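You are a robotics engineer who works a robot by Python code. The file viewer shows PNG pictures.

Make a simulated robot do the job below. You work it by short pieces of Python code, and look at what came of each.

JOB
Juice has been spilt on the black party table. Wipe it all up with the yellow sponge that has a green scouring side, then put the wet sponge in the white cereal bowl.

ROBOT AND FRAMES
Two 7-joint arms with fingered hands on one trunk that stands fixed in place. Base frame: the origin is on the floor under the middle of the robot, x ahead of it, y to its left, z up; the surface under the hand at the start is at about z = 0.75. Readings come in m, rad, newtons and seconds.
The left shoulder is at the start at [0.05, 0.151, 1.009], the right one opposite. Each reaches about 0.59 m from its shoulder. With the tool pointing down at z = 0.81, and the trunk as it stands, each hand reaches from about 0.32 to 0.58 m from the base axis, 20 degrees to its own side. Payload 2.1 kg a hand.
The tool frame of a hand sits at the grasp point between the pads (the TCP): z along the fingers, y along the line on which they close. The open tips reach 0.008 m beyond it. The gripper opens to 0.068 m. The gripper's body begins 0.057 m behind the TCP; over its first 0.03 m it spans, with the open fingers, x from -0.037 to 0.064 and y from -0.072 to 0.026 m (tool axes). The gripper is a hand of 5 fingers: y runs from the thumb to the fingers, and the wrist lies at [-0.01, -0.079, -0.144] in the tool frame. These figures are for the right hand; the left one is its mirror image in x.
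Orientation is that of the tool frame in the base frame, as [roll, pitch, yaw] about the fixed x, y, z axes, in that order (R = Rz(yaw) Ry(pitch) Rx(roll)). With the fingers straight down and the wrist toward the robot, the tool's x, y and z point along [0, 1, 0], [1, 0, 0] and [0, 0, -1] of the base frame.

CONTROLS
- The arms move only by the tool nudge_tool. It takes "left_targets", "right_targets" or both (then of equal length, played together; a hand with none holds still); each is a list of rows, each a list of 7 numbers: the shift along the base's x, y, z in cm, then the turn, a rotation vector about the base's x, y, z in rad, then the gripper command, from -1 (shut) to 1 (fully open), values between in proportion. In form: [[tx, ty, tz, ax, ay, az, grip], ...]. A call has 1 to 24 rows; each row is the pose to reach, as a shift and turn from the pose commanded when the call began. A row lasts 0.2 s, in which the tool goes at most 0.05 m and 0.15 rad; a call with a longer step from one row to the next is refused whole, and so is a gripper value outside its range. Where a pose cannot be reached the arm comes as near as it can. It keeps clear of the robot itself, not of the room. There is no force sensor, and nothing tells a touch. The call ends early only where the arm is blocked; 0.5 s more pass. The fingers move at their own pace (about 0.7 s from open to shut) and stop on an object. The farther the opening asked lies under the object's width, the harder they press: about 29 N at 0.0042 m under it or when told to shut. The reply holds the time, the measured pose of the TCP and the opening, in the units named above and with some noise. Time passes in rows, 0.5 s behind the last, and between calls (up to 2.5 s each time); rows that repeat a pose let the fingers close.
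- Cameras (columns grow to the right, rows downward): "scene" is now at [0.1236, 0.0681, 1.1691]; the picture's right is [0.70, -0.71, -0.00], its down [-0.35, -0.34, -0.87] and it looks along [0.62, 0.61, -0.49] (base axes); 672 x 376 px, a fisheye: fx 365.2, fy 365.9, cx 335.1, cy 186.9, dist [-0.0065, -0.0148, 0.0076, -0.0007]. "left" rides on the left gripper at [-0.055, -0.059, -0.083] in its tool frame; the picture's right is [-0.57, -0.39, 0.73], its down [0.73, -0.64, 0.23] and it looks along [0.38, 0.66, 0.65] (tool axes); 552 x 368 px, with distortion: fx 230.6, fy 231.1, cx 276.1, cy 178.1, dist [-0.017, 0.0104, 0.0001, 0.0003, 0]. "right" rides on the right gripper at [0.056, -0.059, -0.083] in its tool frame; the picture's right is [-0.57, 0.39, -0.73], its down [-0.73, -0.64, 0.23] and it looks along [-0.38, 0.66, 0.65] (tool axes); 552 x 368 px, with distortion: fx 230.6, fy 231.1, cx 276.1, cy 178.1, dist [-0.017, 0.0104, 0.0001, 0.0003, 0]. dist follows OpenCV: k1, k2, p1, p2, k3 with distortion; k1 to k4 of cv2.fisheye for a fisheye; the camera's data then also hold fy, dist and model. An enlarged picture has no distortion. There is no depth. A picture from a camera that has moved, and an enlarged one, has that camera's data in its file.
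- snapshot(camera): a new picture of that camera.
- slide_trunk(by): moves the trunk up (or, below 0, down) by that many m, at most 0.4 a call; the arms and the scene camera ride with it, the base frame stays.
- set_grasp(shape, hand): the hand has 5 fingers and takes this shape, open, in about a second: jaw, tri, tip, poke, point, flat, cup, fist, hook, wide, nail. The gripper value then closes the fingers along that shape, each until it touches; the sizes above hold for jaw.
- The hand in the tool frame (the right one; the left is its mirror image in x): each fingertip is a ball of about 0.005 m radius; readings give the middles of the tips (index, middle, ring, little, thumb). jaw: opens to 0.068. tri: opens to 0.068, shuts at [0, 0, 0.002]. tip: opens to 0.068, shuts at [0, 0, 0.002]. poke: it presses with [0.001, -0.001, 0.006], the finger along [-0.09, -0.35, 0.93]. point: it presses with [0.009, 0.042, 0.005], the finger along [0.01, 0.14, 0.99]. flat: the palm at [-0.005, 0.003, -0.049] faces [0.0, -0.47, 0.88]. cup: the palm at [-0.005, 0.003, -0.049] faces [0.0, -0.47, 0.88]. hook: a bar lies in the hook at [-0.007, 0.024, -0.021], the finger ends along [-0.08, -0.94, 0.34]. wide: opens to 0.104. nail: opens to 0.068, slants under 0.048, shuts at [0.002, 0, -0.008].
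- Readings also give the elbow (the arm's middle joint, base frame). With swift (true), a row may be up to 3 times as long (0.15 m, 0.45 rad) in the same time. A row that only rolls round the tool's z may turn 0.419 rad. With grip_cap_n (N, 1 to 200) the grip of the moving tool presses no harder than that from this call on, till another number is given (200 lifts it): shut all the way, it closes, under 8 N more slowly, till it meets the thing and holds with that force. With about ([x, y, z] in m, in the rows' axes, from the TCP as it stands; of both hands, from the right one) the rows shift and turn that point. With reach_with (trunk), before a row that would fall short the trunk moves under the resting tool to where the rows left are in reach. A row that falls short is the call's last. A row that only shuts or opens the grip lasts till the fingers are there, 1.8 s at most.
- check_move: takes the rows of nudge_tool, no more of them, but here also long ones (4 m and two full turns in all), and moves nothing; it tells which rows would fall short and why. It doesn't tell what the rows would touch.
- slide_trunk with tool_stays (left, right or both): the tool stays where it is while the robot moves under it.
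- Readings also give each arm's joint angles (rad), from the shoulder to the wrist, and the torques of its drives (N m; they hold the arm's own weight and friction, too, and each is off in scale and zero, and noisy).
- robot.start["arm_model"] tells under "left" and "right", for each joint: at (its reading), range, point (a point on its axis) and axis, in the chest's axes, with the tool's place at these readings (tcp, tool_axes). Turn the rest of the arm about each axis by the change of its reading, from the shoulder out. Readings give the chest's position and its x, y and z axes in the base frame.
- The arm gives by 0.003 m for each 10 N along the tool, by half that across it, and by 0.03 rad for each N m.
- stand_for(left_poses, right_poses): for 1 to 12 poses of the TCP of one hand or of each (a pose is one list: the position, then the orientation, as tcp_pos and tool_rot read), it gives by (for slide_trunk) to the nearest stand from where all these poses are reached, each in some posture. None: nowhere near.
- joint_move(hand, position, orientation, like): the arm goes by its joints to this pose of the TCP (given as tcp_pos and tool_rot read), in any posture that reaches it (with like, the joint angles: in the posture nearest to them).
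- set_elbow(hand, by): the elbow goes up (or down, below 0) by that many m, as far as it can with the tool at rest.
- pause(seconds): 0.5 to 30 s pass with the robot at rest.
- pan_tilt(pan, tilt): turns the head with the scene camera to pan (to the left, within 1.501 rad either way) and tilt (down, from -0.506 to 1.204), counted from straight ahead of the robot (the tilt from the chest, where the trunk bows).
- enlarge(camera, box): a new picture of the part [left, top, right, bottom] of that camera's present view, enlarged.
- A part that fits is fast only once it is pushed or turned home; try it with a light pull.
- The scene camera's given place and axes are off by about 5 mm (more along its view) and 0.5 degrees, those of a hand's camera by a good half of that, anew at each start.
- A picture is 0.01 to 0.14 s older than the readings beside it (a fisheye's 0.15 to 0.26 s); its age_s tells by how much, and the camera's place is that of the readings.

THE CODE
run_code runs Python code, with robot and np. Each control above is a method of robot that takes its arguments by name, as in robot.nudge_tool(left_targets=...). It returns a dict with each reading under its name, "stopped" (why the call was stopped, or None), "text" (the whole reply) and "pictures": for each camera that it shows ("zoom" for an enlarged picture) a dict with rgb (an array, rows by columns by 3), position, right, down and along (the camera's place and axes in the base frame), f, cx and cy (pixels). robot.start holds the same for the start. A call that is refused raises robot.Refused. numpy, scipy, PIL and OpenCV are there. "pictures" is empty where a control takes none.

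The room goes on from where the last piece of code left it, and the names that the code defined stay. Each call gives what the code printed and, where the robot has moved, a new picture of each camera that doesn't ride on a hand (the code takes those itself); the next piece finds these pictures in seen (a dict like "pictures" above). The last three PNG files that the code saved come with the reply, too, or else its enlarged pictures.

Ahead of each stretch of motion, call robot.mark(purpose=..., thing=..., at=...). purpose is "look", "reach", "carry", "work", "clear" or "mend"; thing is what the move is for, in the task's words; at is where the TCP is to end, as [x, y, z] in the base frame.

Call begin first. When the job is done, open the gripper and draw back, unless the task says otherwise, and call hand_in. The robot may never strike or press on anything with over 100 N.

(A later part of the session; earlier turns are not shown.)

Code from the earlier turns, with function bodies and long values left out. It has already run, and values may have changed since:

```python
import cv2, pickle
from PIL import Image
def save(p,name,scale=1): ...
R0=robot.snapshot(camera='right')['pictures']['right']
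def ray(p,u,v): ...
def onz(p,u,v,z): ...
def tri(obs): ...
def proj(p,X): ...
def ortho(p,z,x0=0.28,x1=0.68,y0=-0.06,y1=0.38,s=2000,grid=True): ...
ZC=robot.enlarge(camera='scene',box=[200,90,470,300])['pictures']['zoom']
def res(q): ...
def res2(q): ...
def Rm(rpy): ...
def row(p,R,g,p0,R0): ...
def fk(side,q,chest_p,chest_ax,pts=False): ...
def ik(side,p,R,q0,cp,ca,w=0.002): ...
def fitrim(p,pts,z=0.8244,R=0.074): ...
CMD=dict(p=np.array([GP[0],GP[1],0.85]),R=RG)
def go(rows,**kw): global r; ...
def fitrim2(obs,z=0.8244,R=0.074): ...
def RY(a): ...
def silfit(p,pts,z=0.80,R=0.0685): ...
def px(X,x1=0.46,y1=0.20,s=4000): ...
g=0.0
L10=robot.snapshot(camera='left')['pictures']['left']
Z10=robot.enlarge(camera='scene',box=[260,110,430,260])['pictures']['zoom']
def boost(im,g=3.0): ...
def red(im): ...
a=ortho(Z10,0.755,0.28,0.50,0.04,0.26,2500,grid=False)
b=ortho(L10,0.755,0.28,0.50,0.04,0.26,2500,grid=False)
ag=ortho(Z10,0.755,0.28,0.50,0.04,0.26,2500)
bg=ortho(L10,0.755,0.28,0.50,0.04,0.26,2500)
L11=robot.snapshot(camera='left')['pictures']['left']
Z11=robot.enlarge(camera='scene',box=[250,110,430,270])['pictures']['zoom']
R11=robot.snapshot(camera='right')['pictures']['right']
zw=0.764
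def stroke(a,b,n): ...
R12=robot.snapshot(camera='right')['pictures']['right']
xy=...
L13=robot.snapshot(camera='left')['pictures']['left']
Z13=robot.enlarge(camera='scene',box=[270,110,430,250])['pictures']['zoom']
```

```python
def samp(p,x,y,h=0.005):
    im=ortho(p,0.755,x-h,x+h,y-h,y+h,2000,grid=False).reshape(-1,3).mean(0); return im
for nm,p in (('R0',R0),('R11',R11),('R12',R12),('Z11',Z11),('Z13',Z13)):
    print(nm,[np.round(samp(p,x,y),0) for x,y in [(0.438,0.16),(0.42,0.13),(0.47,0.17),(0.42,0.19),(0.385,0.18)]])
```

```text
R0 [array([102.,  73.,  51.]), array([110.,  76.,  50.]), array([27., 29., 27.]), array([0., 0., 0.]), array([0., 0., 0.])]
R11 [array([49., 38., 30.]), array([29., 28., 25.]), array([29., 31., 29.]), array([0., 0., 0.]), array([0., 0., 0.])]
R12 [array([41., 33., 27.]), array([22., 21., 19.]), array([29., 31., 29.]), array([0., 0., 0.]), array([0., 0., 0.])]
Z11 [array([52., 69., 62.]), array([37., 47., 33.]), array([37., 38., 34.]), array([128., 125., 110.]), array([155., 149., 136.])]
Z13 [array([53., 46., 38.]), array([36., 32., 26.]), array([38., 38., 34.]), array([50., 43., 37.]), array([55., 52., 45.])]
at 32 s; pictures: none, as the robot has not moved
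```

```python
robot.mark(purpose="work", thing="juice spill", at=[0.370,0.152,zw])
yw=0.1515
xy=[(0.466,0.093),(0.462,0.107),(0.457,0.123),(0.451,0.138),(0.442,0.148),(0.428,0.151),(0.412,yw),(0.397,yw),(0.387,yw)]
xy+=stroke((0.387,yw),(0.452,yw),7)+stroke((0.452,yw),(0.387,yw),7)
go([((x,y,zw),RY(0),g) for x,y in xy])
xy=stroke((0.387,yw),(0.452,yw),6)+stroke((0.452,yw),(0.392,yw),6)+stroke((0.392,yw),(0.452,yw),6)
go([((x,y,zw),RY(0),g) for x,y in xy])
xy=stroke((0.452,yw),(0.370,0.152),8)
go([((x,y,zw),RY(0),g) for x,y in xy])
R14=robot.snapshot(camera='right')['pictures']['right']
L14=robot.snapshot(camera='left')['pictures']['left']; save(L14,'l.png',2)
Z14=robot.enlarge(camera='scene',box=[250,110,430,270])['pictures']['zoom']; save(Z14,'z.png')
Image.fromarray(np.hstack([boost(ortho(p,0.755,0.33,0.51,0.08,0.24,2500)) for p in (R12,R14,Z14)])).save('o1.png')
for nm,p in (('R14',R14),('Z14',Z14)):
    print(nm,[np.round(samp(p,x,y),0) for x,y in [(0.438,0.16),(0.42,0.13),(0.47,0.17)]])
```

```text
stopped None t 37.5 cmd [0.387  0.1515 0.764 ] tcp [0.386, 0.1528, 0.7658] [-3.139, 0.0, 1.569] w 0.0485
tips [[-0.0039, 0.0252, 0.0027], [0.0089, 0.0234, 0.0022], [0.0185, 0.0215, -0.0004], [0.0288, 0.0197, -0.0078], [-0.001, -0.0372, 0.0009]] tq [2.62, 1.4, 0.95, 0.37, 0.1, 0.07, 0.05] elbow [0.1838, 0.3208, 0.9581]
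stopped None t 41.4 cmd [0.452  0.1515 0.764 ] tcp [0.4521, 0.1512, 0.7664] [-3.139, 0.0, 1.569] w 0.0483
tips [[-0.0041, 0.0239, 0.0028], [0.0089, 0.0234, 0.0022], [0.0185, 0.0215, -0.0004], [0.0288, 0.0197, -0.0078], [-0.001, -0.0372, 0.0009]] tq [4.72, 0.52, 1.57, 0.2, -0.15, 0.24, 0.13] elbow [0.2147, 0.2887, 0.9563]
stopped None t 43.3 cmd [0.37  0.152 0.764] tcp [0.3704, 0.152, 0.7651] [-3.141, 0.0, 1.569] w 0.0487
tips [[-0.0034, 0.025, 0.0026], [0.0089, 0.0234, 0.0022], [0.0185, 0.0215, -0.0004], [0.0275, 0.0208, -0.008], [-0.0016, -0.036, 0.0007]] tq [2.21, 1.26, 0.64, 0.24, 0.18, -0.1, 0.11] elbow [0.174, 0.3234, 0.9546]
R14 [array([25., 25., 23.]), array([19., 20., 19.]), array([25., 27., 26.])]
Z14 [array([44., 71., 66.]), array([38., 61., 39.]), array([36., 37., 34.])]
at 43 s; pictures: scene, l.png, z.png, o1.png
```

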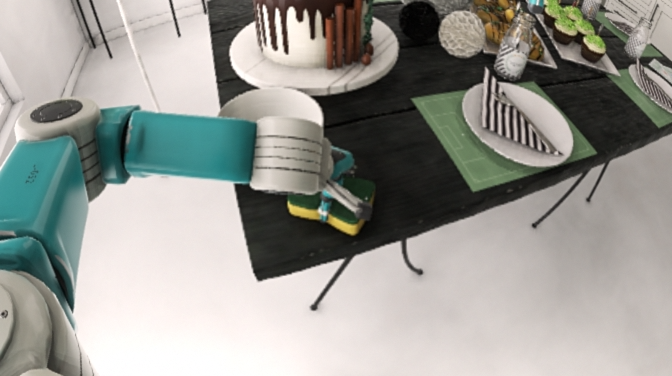

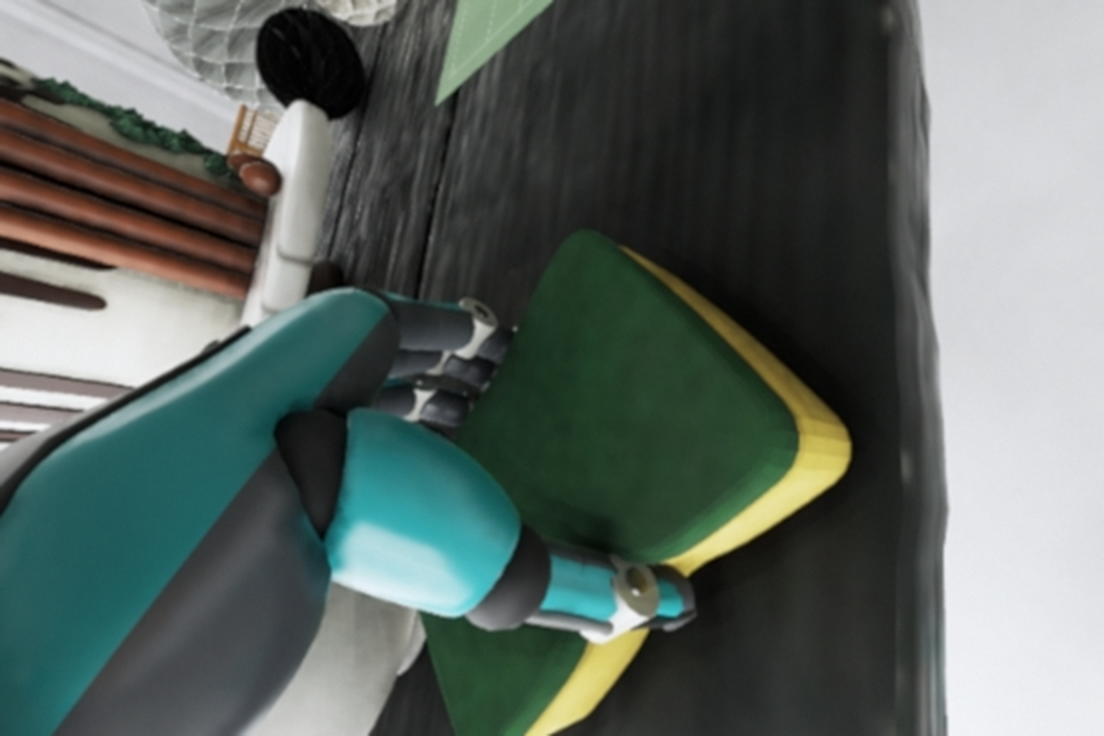

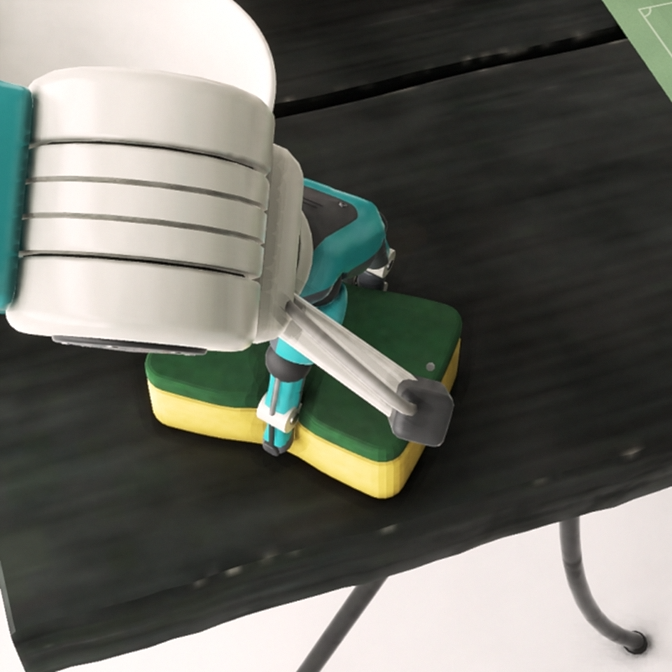

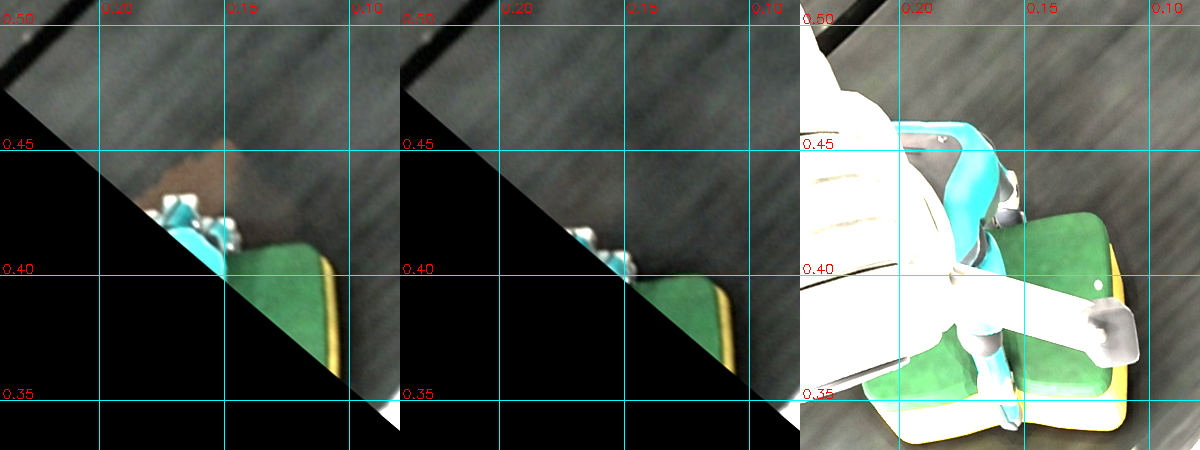

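```python
robot.mark(purpose="work", thing="juice spill", at=[0.462,0.09,zw])
xy=stroke((0.370,0.152),(0.456,yw),9)+stroke((0.456,yw),(0.378,0.152),9)
go([((x,y,zw),RY(0),g) for x,y in xy])
xy=[(0.383,0.152),(0.392,yw),(0.403,yw),(0.414,yw),(0.425,yw),(0.436,yw),(0.447,0.150),(0.456,0.143),(0.461,0.131),(0.462,0.116),(0.462,0.101),(0.462,0.09)]
go([((x,y,zw),RY(0),g) for x,y in xy])
Z15=robot.enlarge(camera='scene',box=[270,110,430,250])['pictures']['zoom']; save(Z15,'z.png')
a=[ortho(p,0.755,0.30,0.49,0.07,0.25,2500,grid=False) for p in (Z13,Z15)]
Image.fromarray(np.vstack([np.hstack([boost(ortho(p,0.755,0.30,0.49,0.07,0.25,2500)) for p in (Z13,Z15)]),np.hstack([red(i) for i in a])])).save('o1.png')
for nm,p in (('Z13',Z13),('Z15',Z15)):
    print(nm,[np.round(samp(p,x,y),1) for x,y in [(0.438,0.16),(0.41,0.13),(0.47,0.18),(0.42,0.19),(0.385,0.18),(0.35,0.17)]])
```

```text
stopped None t 47.3 cmd [0.378 0.152 0.764] tcp [0.3782, 0.1513, 0.7625] [-3.141, 0.0, 1.569] w 0.0486
tips [[-0.0034, 0.025, 0.0026], [0.0089, 0.0234, 0.0022], [0.0185, 0.0215, -0.0004], [0.0275, 0.0208, -0.008], [-0.0016, -0.036, 0.0007]] tq [2.44, 0.36, 0.68, 0.15, 0.26, -0.04, 0.08] elbow [0.1779, 0.3254, 0.9552]
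stopped None t 50.1 cmd [0.462 0.09  0.764] tcp [0.4637, 0.091, 0.7643] [-3.139, 0.0, 1.569] w 0.0484
tips [[-0.0025, 0.0239, 0.0027], [0.0089, 0.0234, 0.0022], [0.0185, 0.0215, -0.0004], [0.0274, 0.0203, -0.0071], [0.0002, -0.0371, 0.001]] tq [3.99, -0.85, 1.16, 0.25, 0.15, 0.51, 0.11] elbow [0.2409, 0.2456, 0.9503]
Z13 [array([53. , 45.7, 38.1]), array([41.8, 39.4, 32.8]), array([42.6, 51.5, 47.7]), array([50.3, 43.3, 36.8]), array([55.2, 51.5, 45.3]), array([52.9, 54.6, 50.6])]
Z15 [array([38.6, 37.9, 34.2]), array([36.4, 35.4, 28.7]), array([42.3, 57.4, 54. ]), array([37.5, 37.2, 34.1]), array([46.5, 47.6, 43.9]), array([52.7, 54.4, 50.4])]
at 50 s; pictures: scene, z.png, o1.png
```

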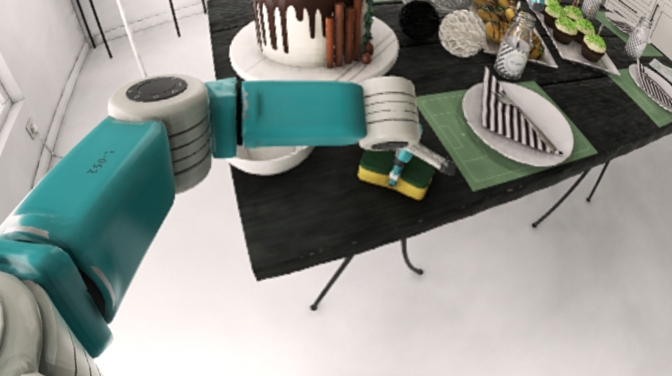

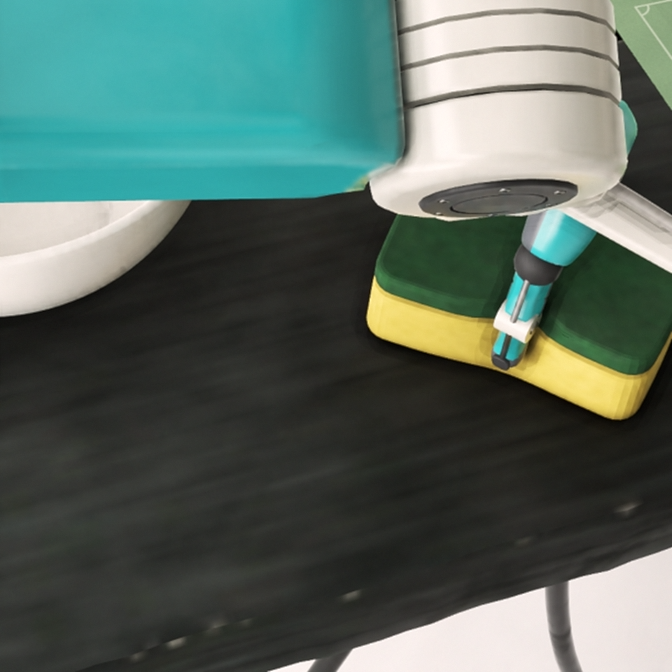

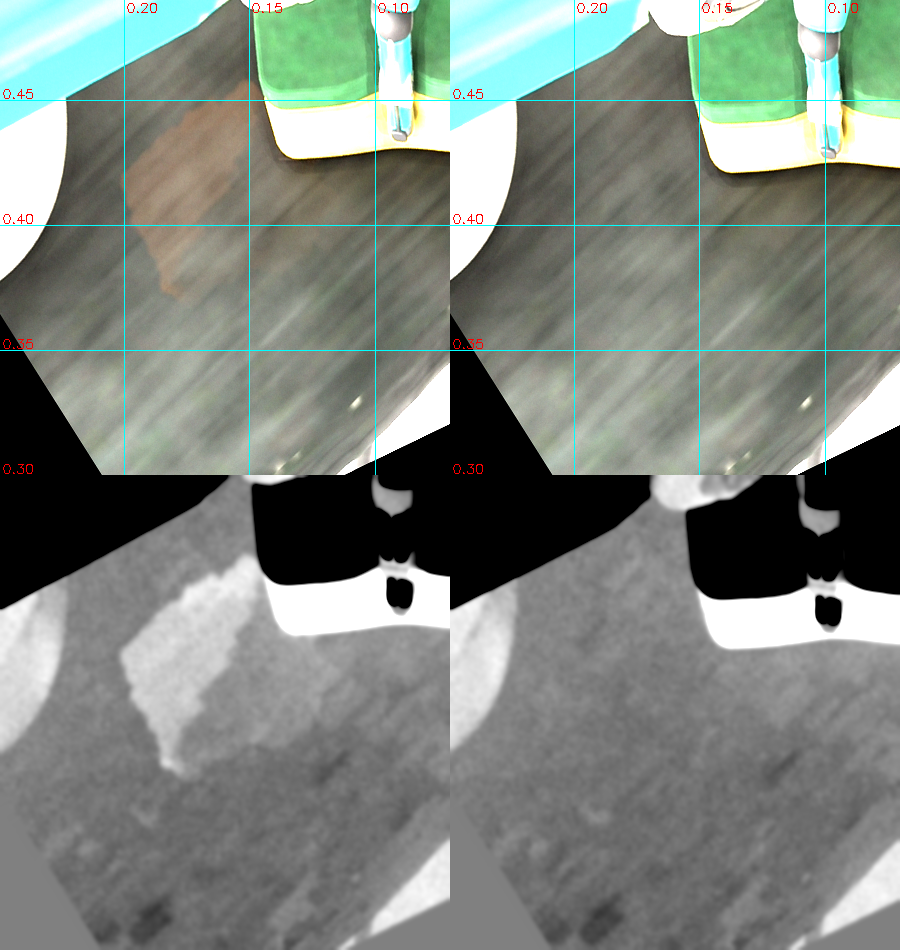

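```python
print(silfit(Z15,[(10,315),(60,307),(110,282),(150,250)]))
print(fitrim2([(Z14,[(225,0),(250,25),(268,55),(275,85),(274,110)])]))
robot.mark(purpose="carry", thing="wet sponge", at=[0.411,0.262,0.803])
P=[(0.461,0.091,0.776),(0.457,0.096,0.799),(0.451,0.107,0.826),(0.443,0.125,0.850),(0.434,0.152,0.864),(0.425,0.183,0.869),(0.418,0.213,0.869),(0.413,0.238,0.866),(0.411,0.255,0.860),(0.411,0.262,0.852)]
go([(p,RY(0),g) for p in P])
L16=robot.snapshot(camera='left')['pictures']['left']; save(L16,'l.png',2)
R16=robot.snapshot(camera='right')['pictures']['right']
Z16=robot.enlarge(camera='scene',box=[200,70,470,290])['pictures']['zoom']; save(Z16,'z.png')
a=[ortho(p,0.755,0.28,0.53,0.02,0.25,1800,grid=False) for p in (ZC,Z16,R16)]
Image.fromarray(np.vstack([np.hstack([boost(ortho(p,0.755,0.28,0.53,0.02,0.25,1800)) for p in (ZC,Z16,R16)]),np.hstack([red(i) for i in a])])).save('o1.png')
```

```text
(array([0.3997, 0.2697]), array([-0.0008,  0.001 ,  0.0002, -0.0005]))
(array([0.401 , 0.2668]), array([ 0.0004, -0.0003, -0.0003, -0.0001,  0.0003]))
stopped None t 53.2 cmd [0.411 0.262 0.852] tcp [0.4113, 0.2611, 0.8492] [-3.139, 0.0, 1.569] w 0.0485
tips [[-0.0037, 0.0239, 0.0036], [0.0089, 0.0234, 0.0022], [0.0185, 0.0215, -0.0004], [0.0274, 0.0203, -0.0071], [-0.0016, -0.0371, 0.0011]] tq [3.5, 0.34, 1.83, -0.05, -0.1, 0.16, 0.12] elbow [0.1389, 0.3495, 0.9954]
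at 53 s; pictures: scene, l.png, z.png, o1.png
```

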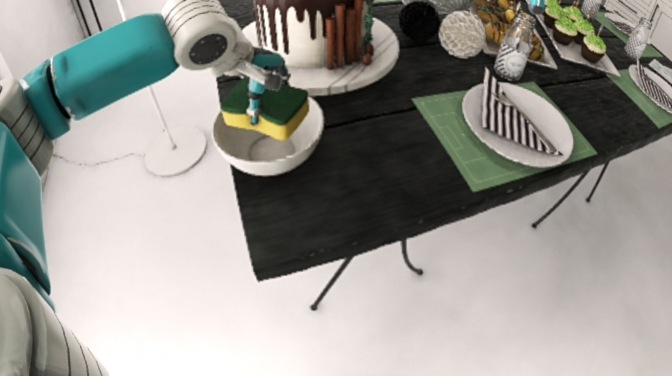

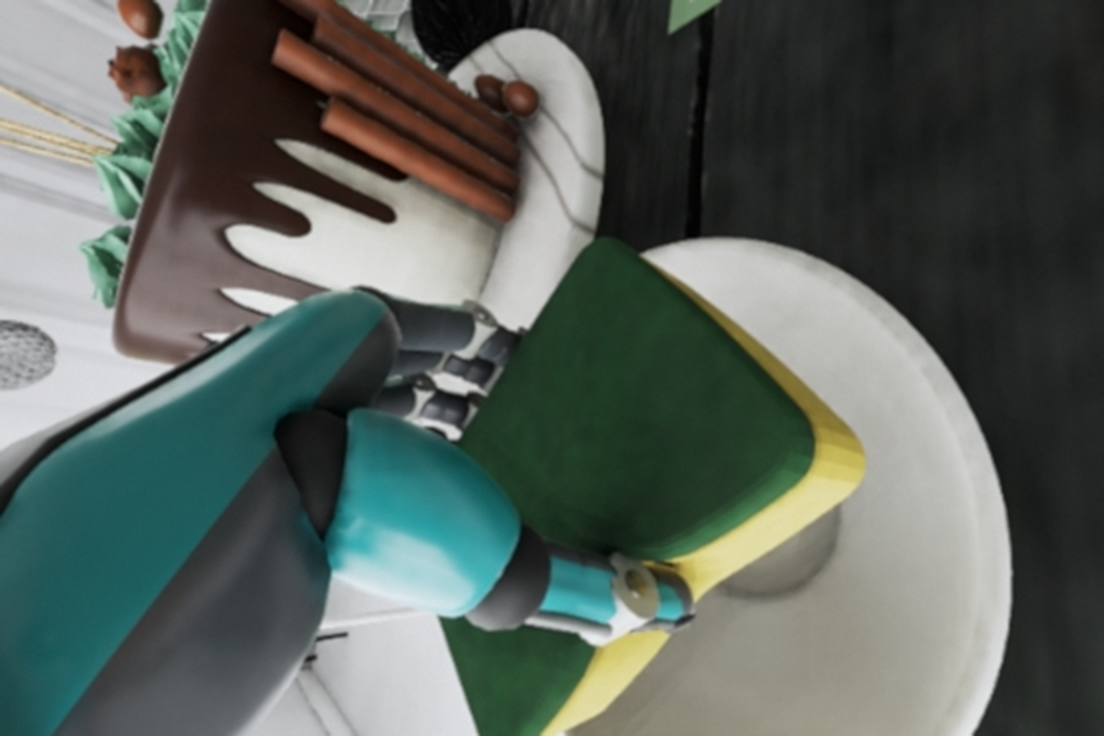

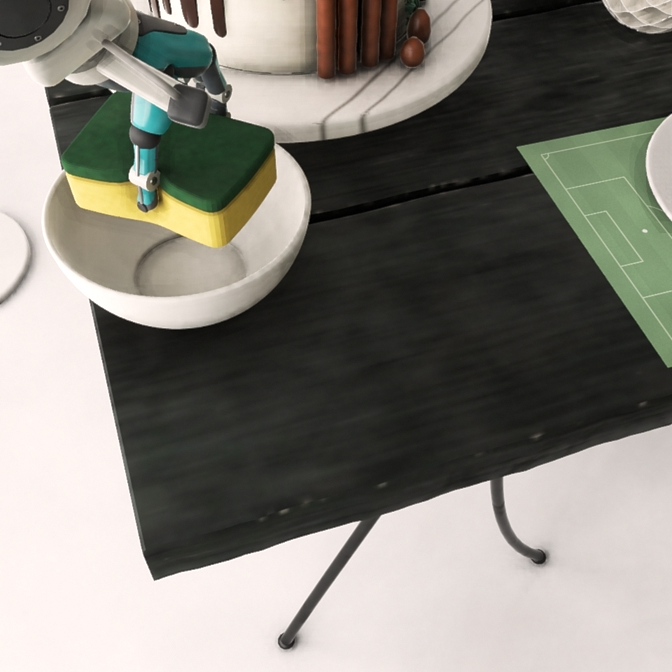

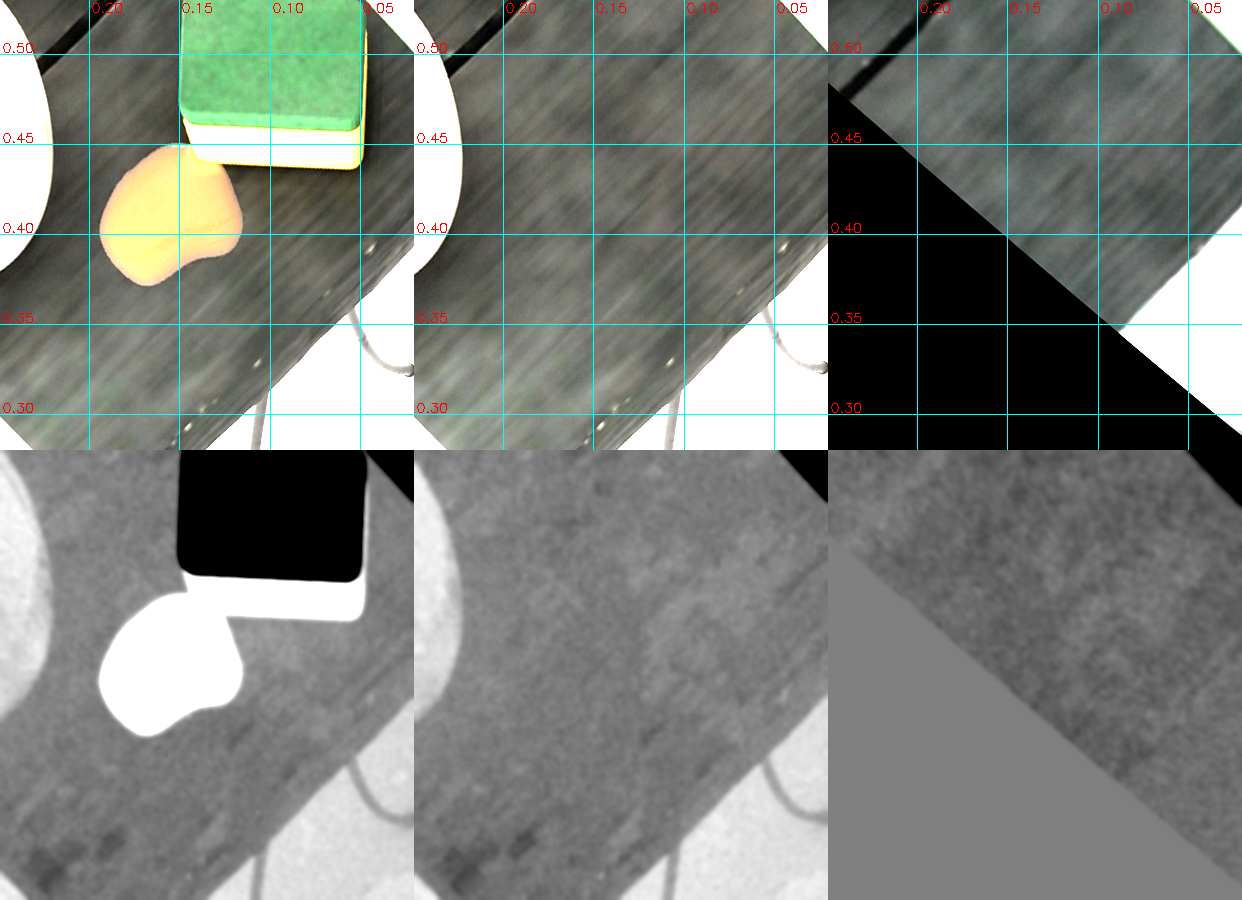

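```python
print(fitrim2([(L16,[(u/2,v/2) for u,v in [(650,251),(720,237),(800,250),(880,295),(945,370),(990,470),(1011,580),(1000,680),(982,730)]])]))
print(fitrim2([(Z16,[(43,218),(52,255),(100,289),(160,301),(220,292),(275,262),(305,225),(311,198),(300,168)])]))
print('sponge corners',[onz(L16,u/2,v/2,0.849+0.0205) for u,v in [(602,230),(822,462)]],[onz(Z16,u,v,0.849+0.0205) for u,v in [(60,160),(221,207),(278,130)]])
```

```text
(array([0.4021, 0.269 ]), array([-0.0009,  0.0001,  0.0005,  0.0006,  0.    , -0.0005, -0.0002,
       -0.0001, -0.0001]))
(array([0.4059, 0.2692]), array([-0.0009, -0.    , -0.0007,  0.0004,  0.0004, -0.0005, -0.0002,
        0.0001, -0.0011]))
sponge corners [array([0.4272, 0.2179, 0.8695]), array([0.3666, 0.2189, 0.8695])] [array([0.3657, 0.3045, 0.8695]), array([0.3708, 0.2147, 0.8695]), array([0.4341, 0.2183, 0.8695])]
at 53 s; pictures: none, as the robot has not moved
```

```python
robot.mark(purpose="carry", thing="wet sponge", at=[0.411,0.266,0.803])
go([((0.411,0.265,0.838),RY(0),g),((0.411,0.266,0.822),RY(0),g),((0.411,0.266,0.810),RY(0),g),((0.411,0.266,0.803),RY(0),g)])
robot.mark(purpose="clear", thing="wet sponge", at=[0.33,0.29,0.95])
go([((0.409,0.266,0.803),RY(0),0.3),((0.406,0.266,0.803),RY(0),0.55),((0.405,0.266,0.804),RY(0),0.55)])
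L17=robot.snapshot(camera='left')['pictures']['left']; save(L17,'l.png',2)
Z17=robot.enlarge(camera='scene',box=[200,60,350,190])['pictures']['zoom']; save(Z17,'z.png')
```

```text
stopped None t 54.3 cmd [0.411 0.266 0.803] tcp [0.412, 0.2644, 0.8026] [-3.139, 0.0, 1.569] w 0.0485
tips [[-0.0037, 0.0239, 0.0036], [0.0089, 0.0234, 0.0022], [0.0185, 0.0215, -0.0004], [0.0274, 0.0203, -0.0071], [-0.0016, -0.0371, 0.0011]] tq [3.35, 1.55, 1.7, 0.01, -0.02, 0.34, 0.09] elbow [0.1398, 0.3469, 0.9836]
stopped None t 55.1 cmd [0.405 0.266 0.804] tcp [0.4047, 0.2652, 0.8039] [-3.141, 0.0, 1.569] w 0.0815
tips [[-0.0039, 0.0447, -0.0015], [0.0084, 0.0441, -0.0004], [0.0181, 0.0444, -0.004], [0.0282, 0.0422, -0.0163], [0.0005, -0.0465, -0.0033]] tq [3.71, 1.39, 1.78, -0.15, 0.0, 0.18, 0.05] elbow [0.1335, 0.3506, 0.9853]
at 55 s; pictures: scene, l.png, z.png
```

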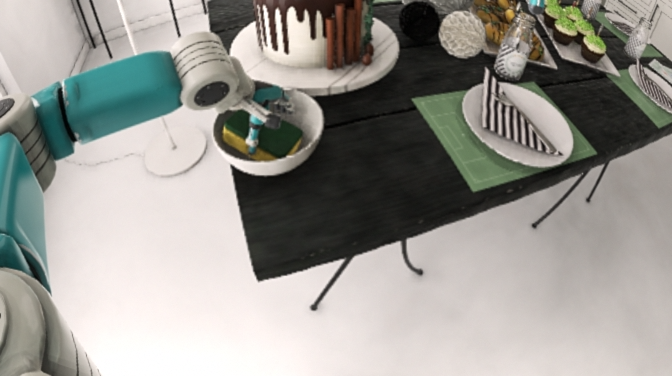

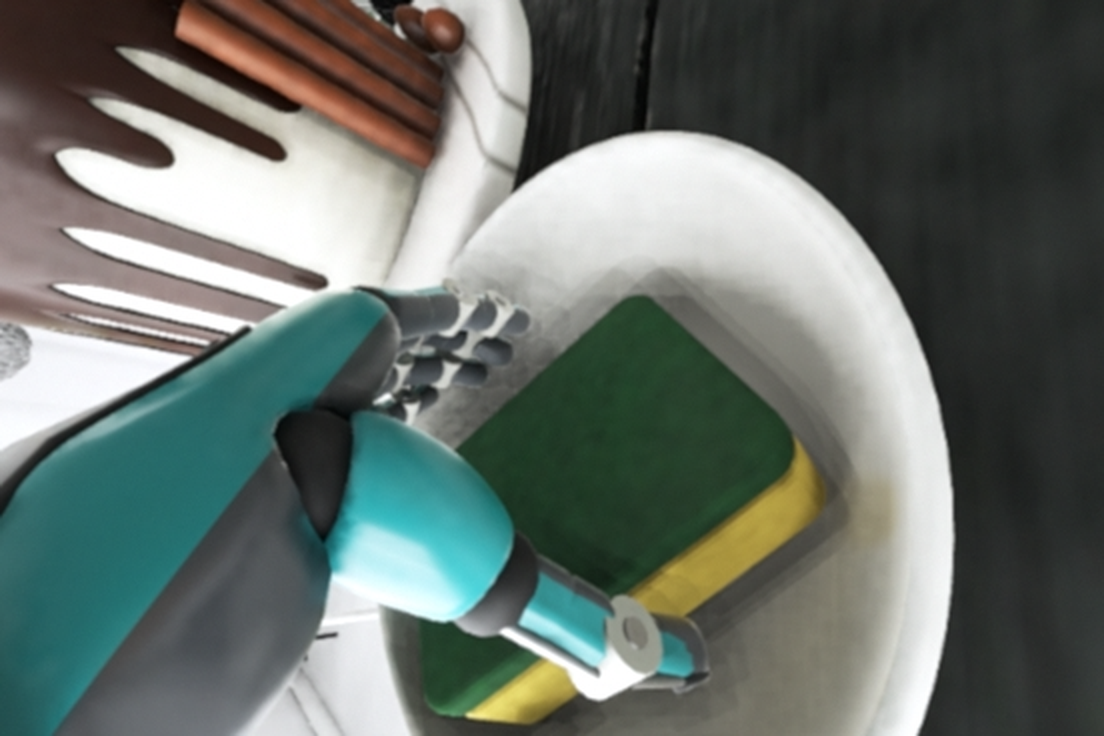

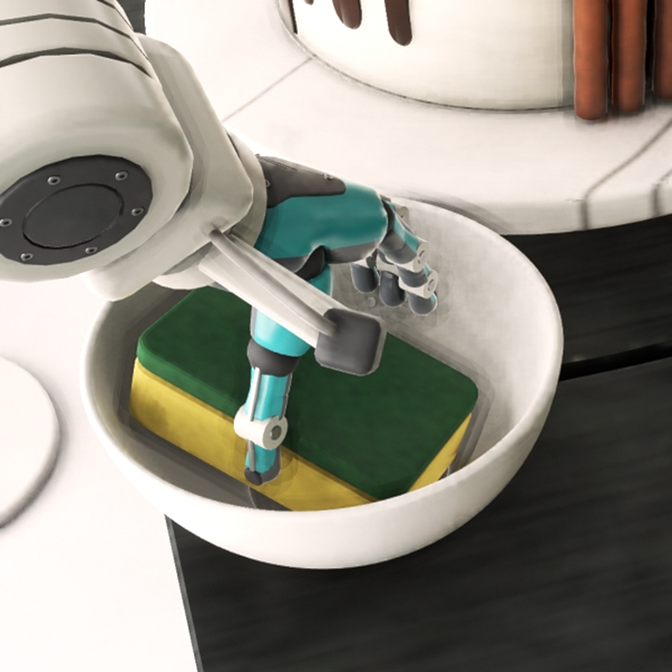

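```python
rows=[((0.404,0.266,0.818),RY(0),0.55),((0.403,0.266,0.842),RY(0),0.55),((0.399,0.267,0.870),RY(0),0.6),((0.388,0.271,0.898),RY(0),0.75),((0.370,0.277,0.922),RY(0),0.9),((0.350,0.284,0.940),RY(0),1),((0.335,0.289,0.949),RY(0),1),((0.33,0.29,0.95),RY(0),1)]
c=robot.check_move(left_targets=[row(p,R,g_,CMD['p'],CMD['R']) for p,R,g_ in rows]); print(c['text'])
if 'every row is in reach' in c['text']:
    robot.mark(purpose="clear", thing="wet sponge", at=[0.33,0.29,0.95])
    go(rows)
    Z18=robot.enlarge(camera='scene',box=[200,70,470,290])['pictures']['zoom']; save(Z18,'z.png')
    L18=robot.snapshot(camera='left')['pictures']['left']; save(L18,'l.png',2)
    Image.fromarray(np.hstack([boost(ortho(p,0.755,0.28,0.53,0.02,0.30,1800),2.5) for p in (Z18,L18)])).save('o1.png')
```

```text
every row is in reach
left fingertips at the last pose, as now bent (base frame): [[0.375, 0.286, 0.952], [0.374, 0.298, 0.951], [0.375, 0.308, 0.954], [0.373, 0.318, 0.966], [0.284, 0.29, 0.953]]
stopped None t 57.0 cmd [0.33 0.29 0.95] tcp [0.3305, 0.2897, 0.9502] [-3.141, 0.0, 1.569] w 0.1032
tips [[-0.0035, 0.0565, -0.0104], [0.0076, 0.0573, -0.0094], [0.0182, 0.0562, -0.012], [0.0311, 0.0518, -0.0261], [0.0, -0.0564, -0.0102]] tq [2.03, -0.24, 1.62, -0.72, 0.0, 0.17, 0.06] elbow [0.0734, 0.3692, 1.0199]
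at 57 s; pictures: scene, z.png, l.png, o1.png
```

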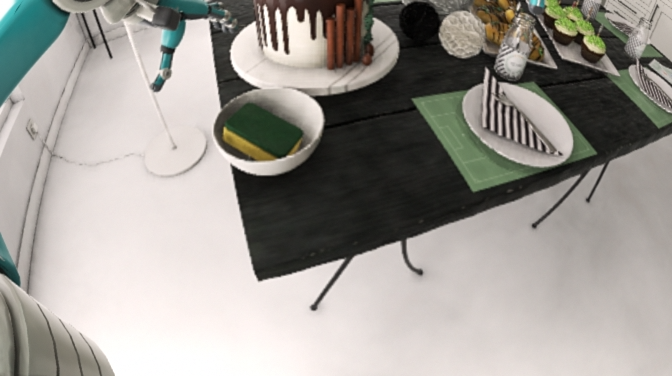

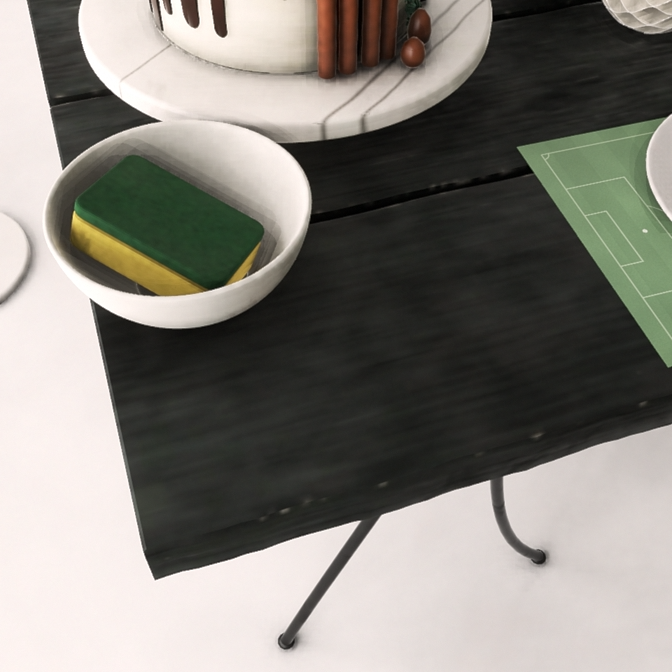

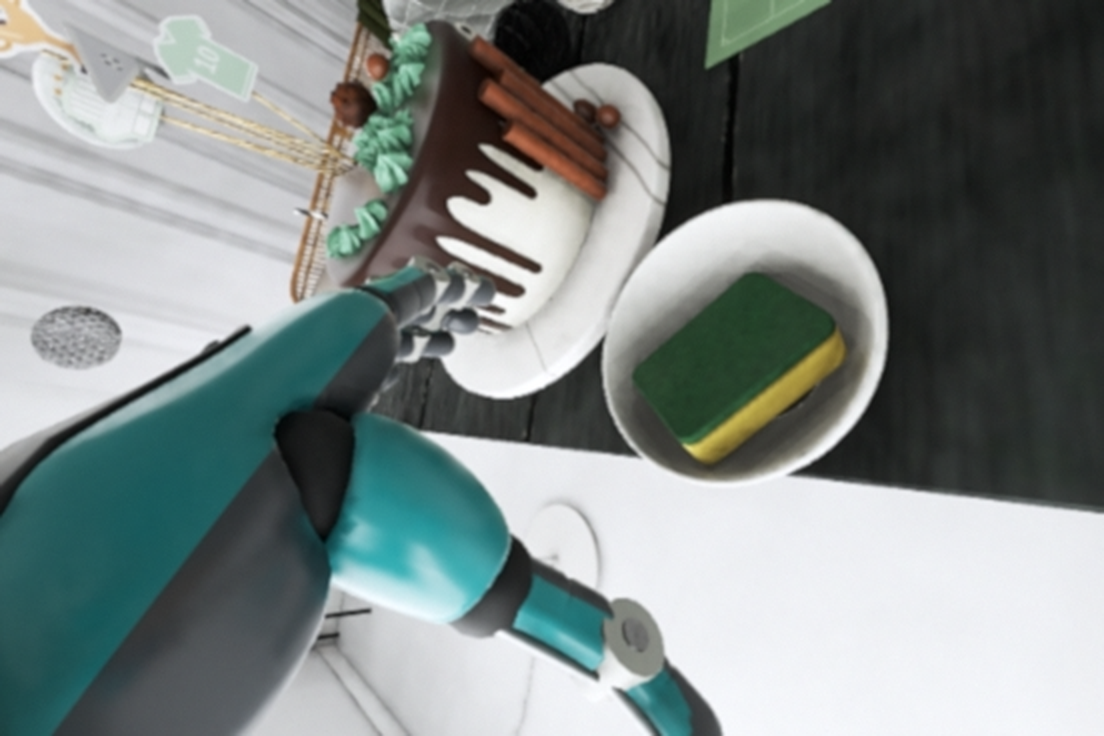

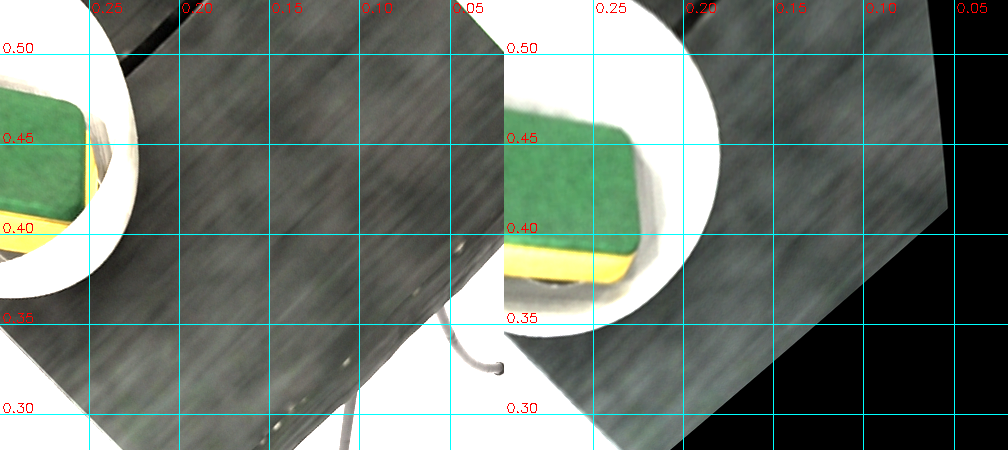

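Request:
hand_in()

```text
Handed in.
```

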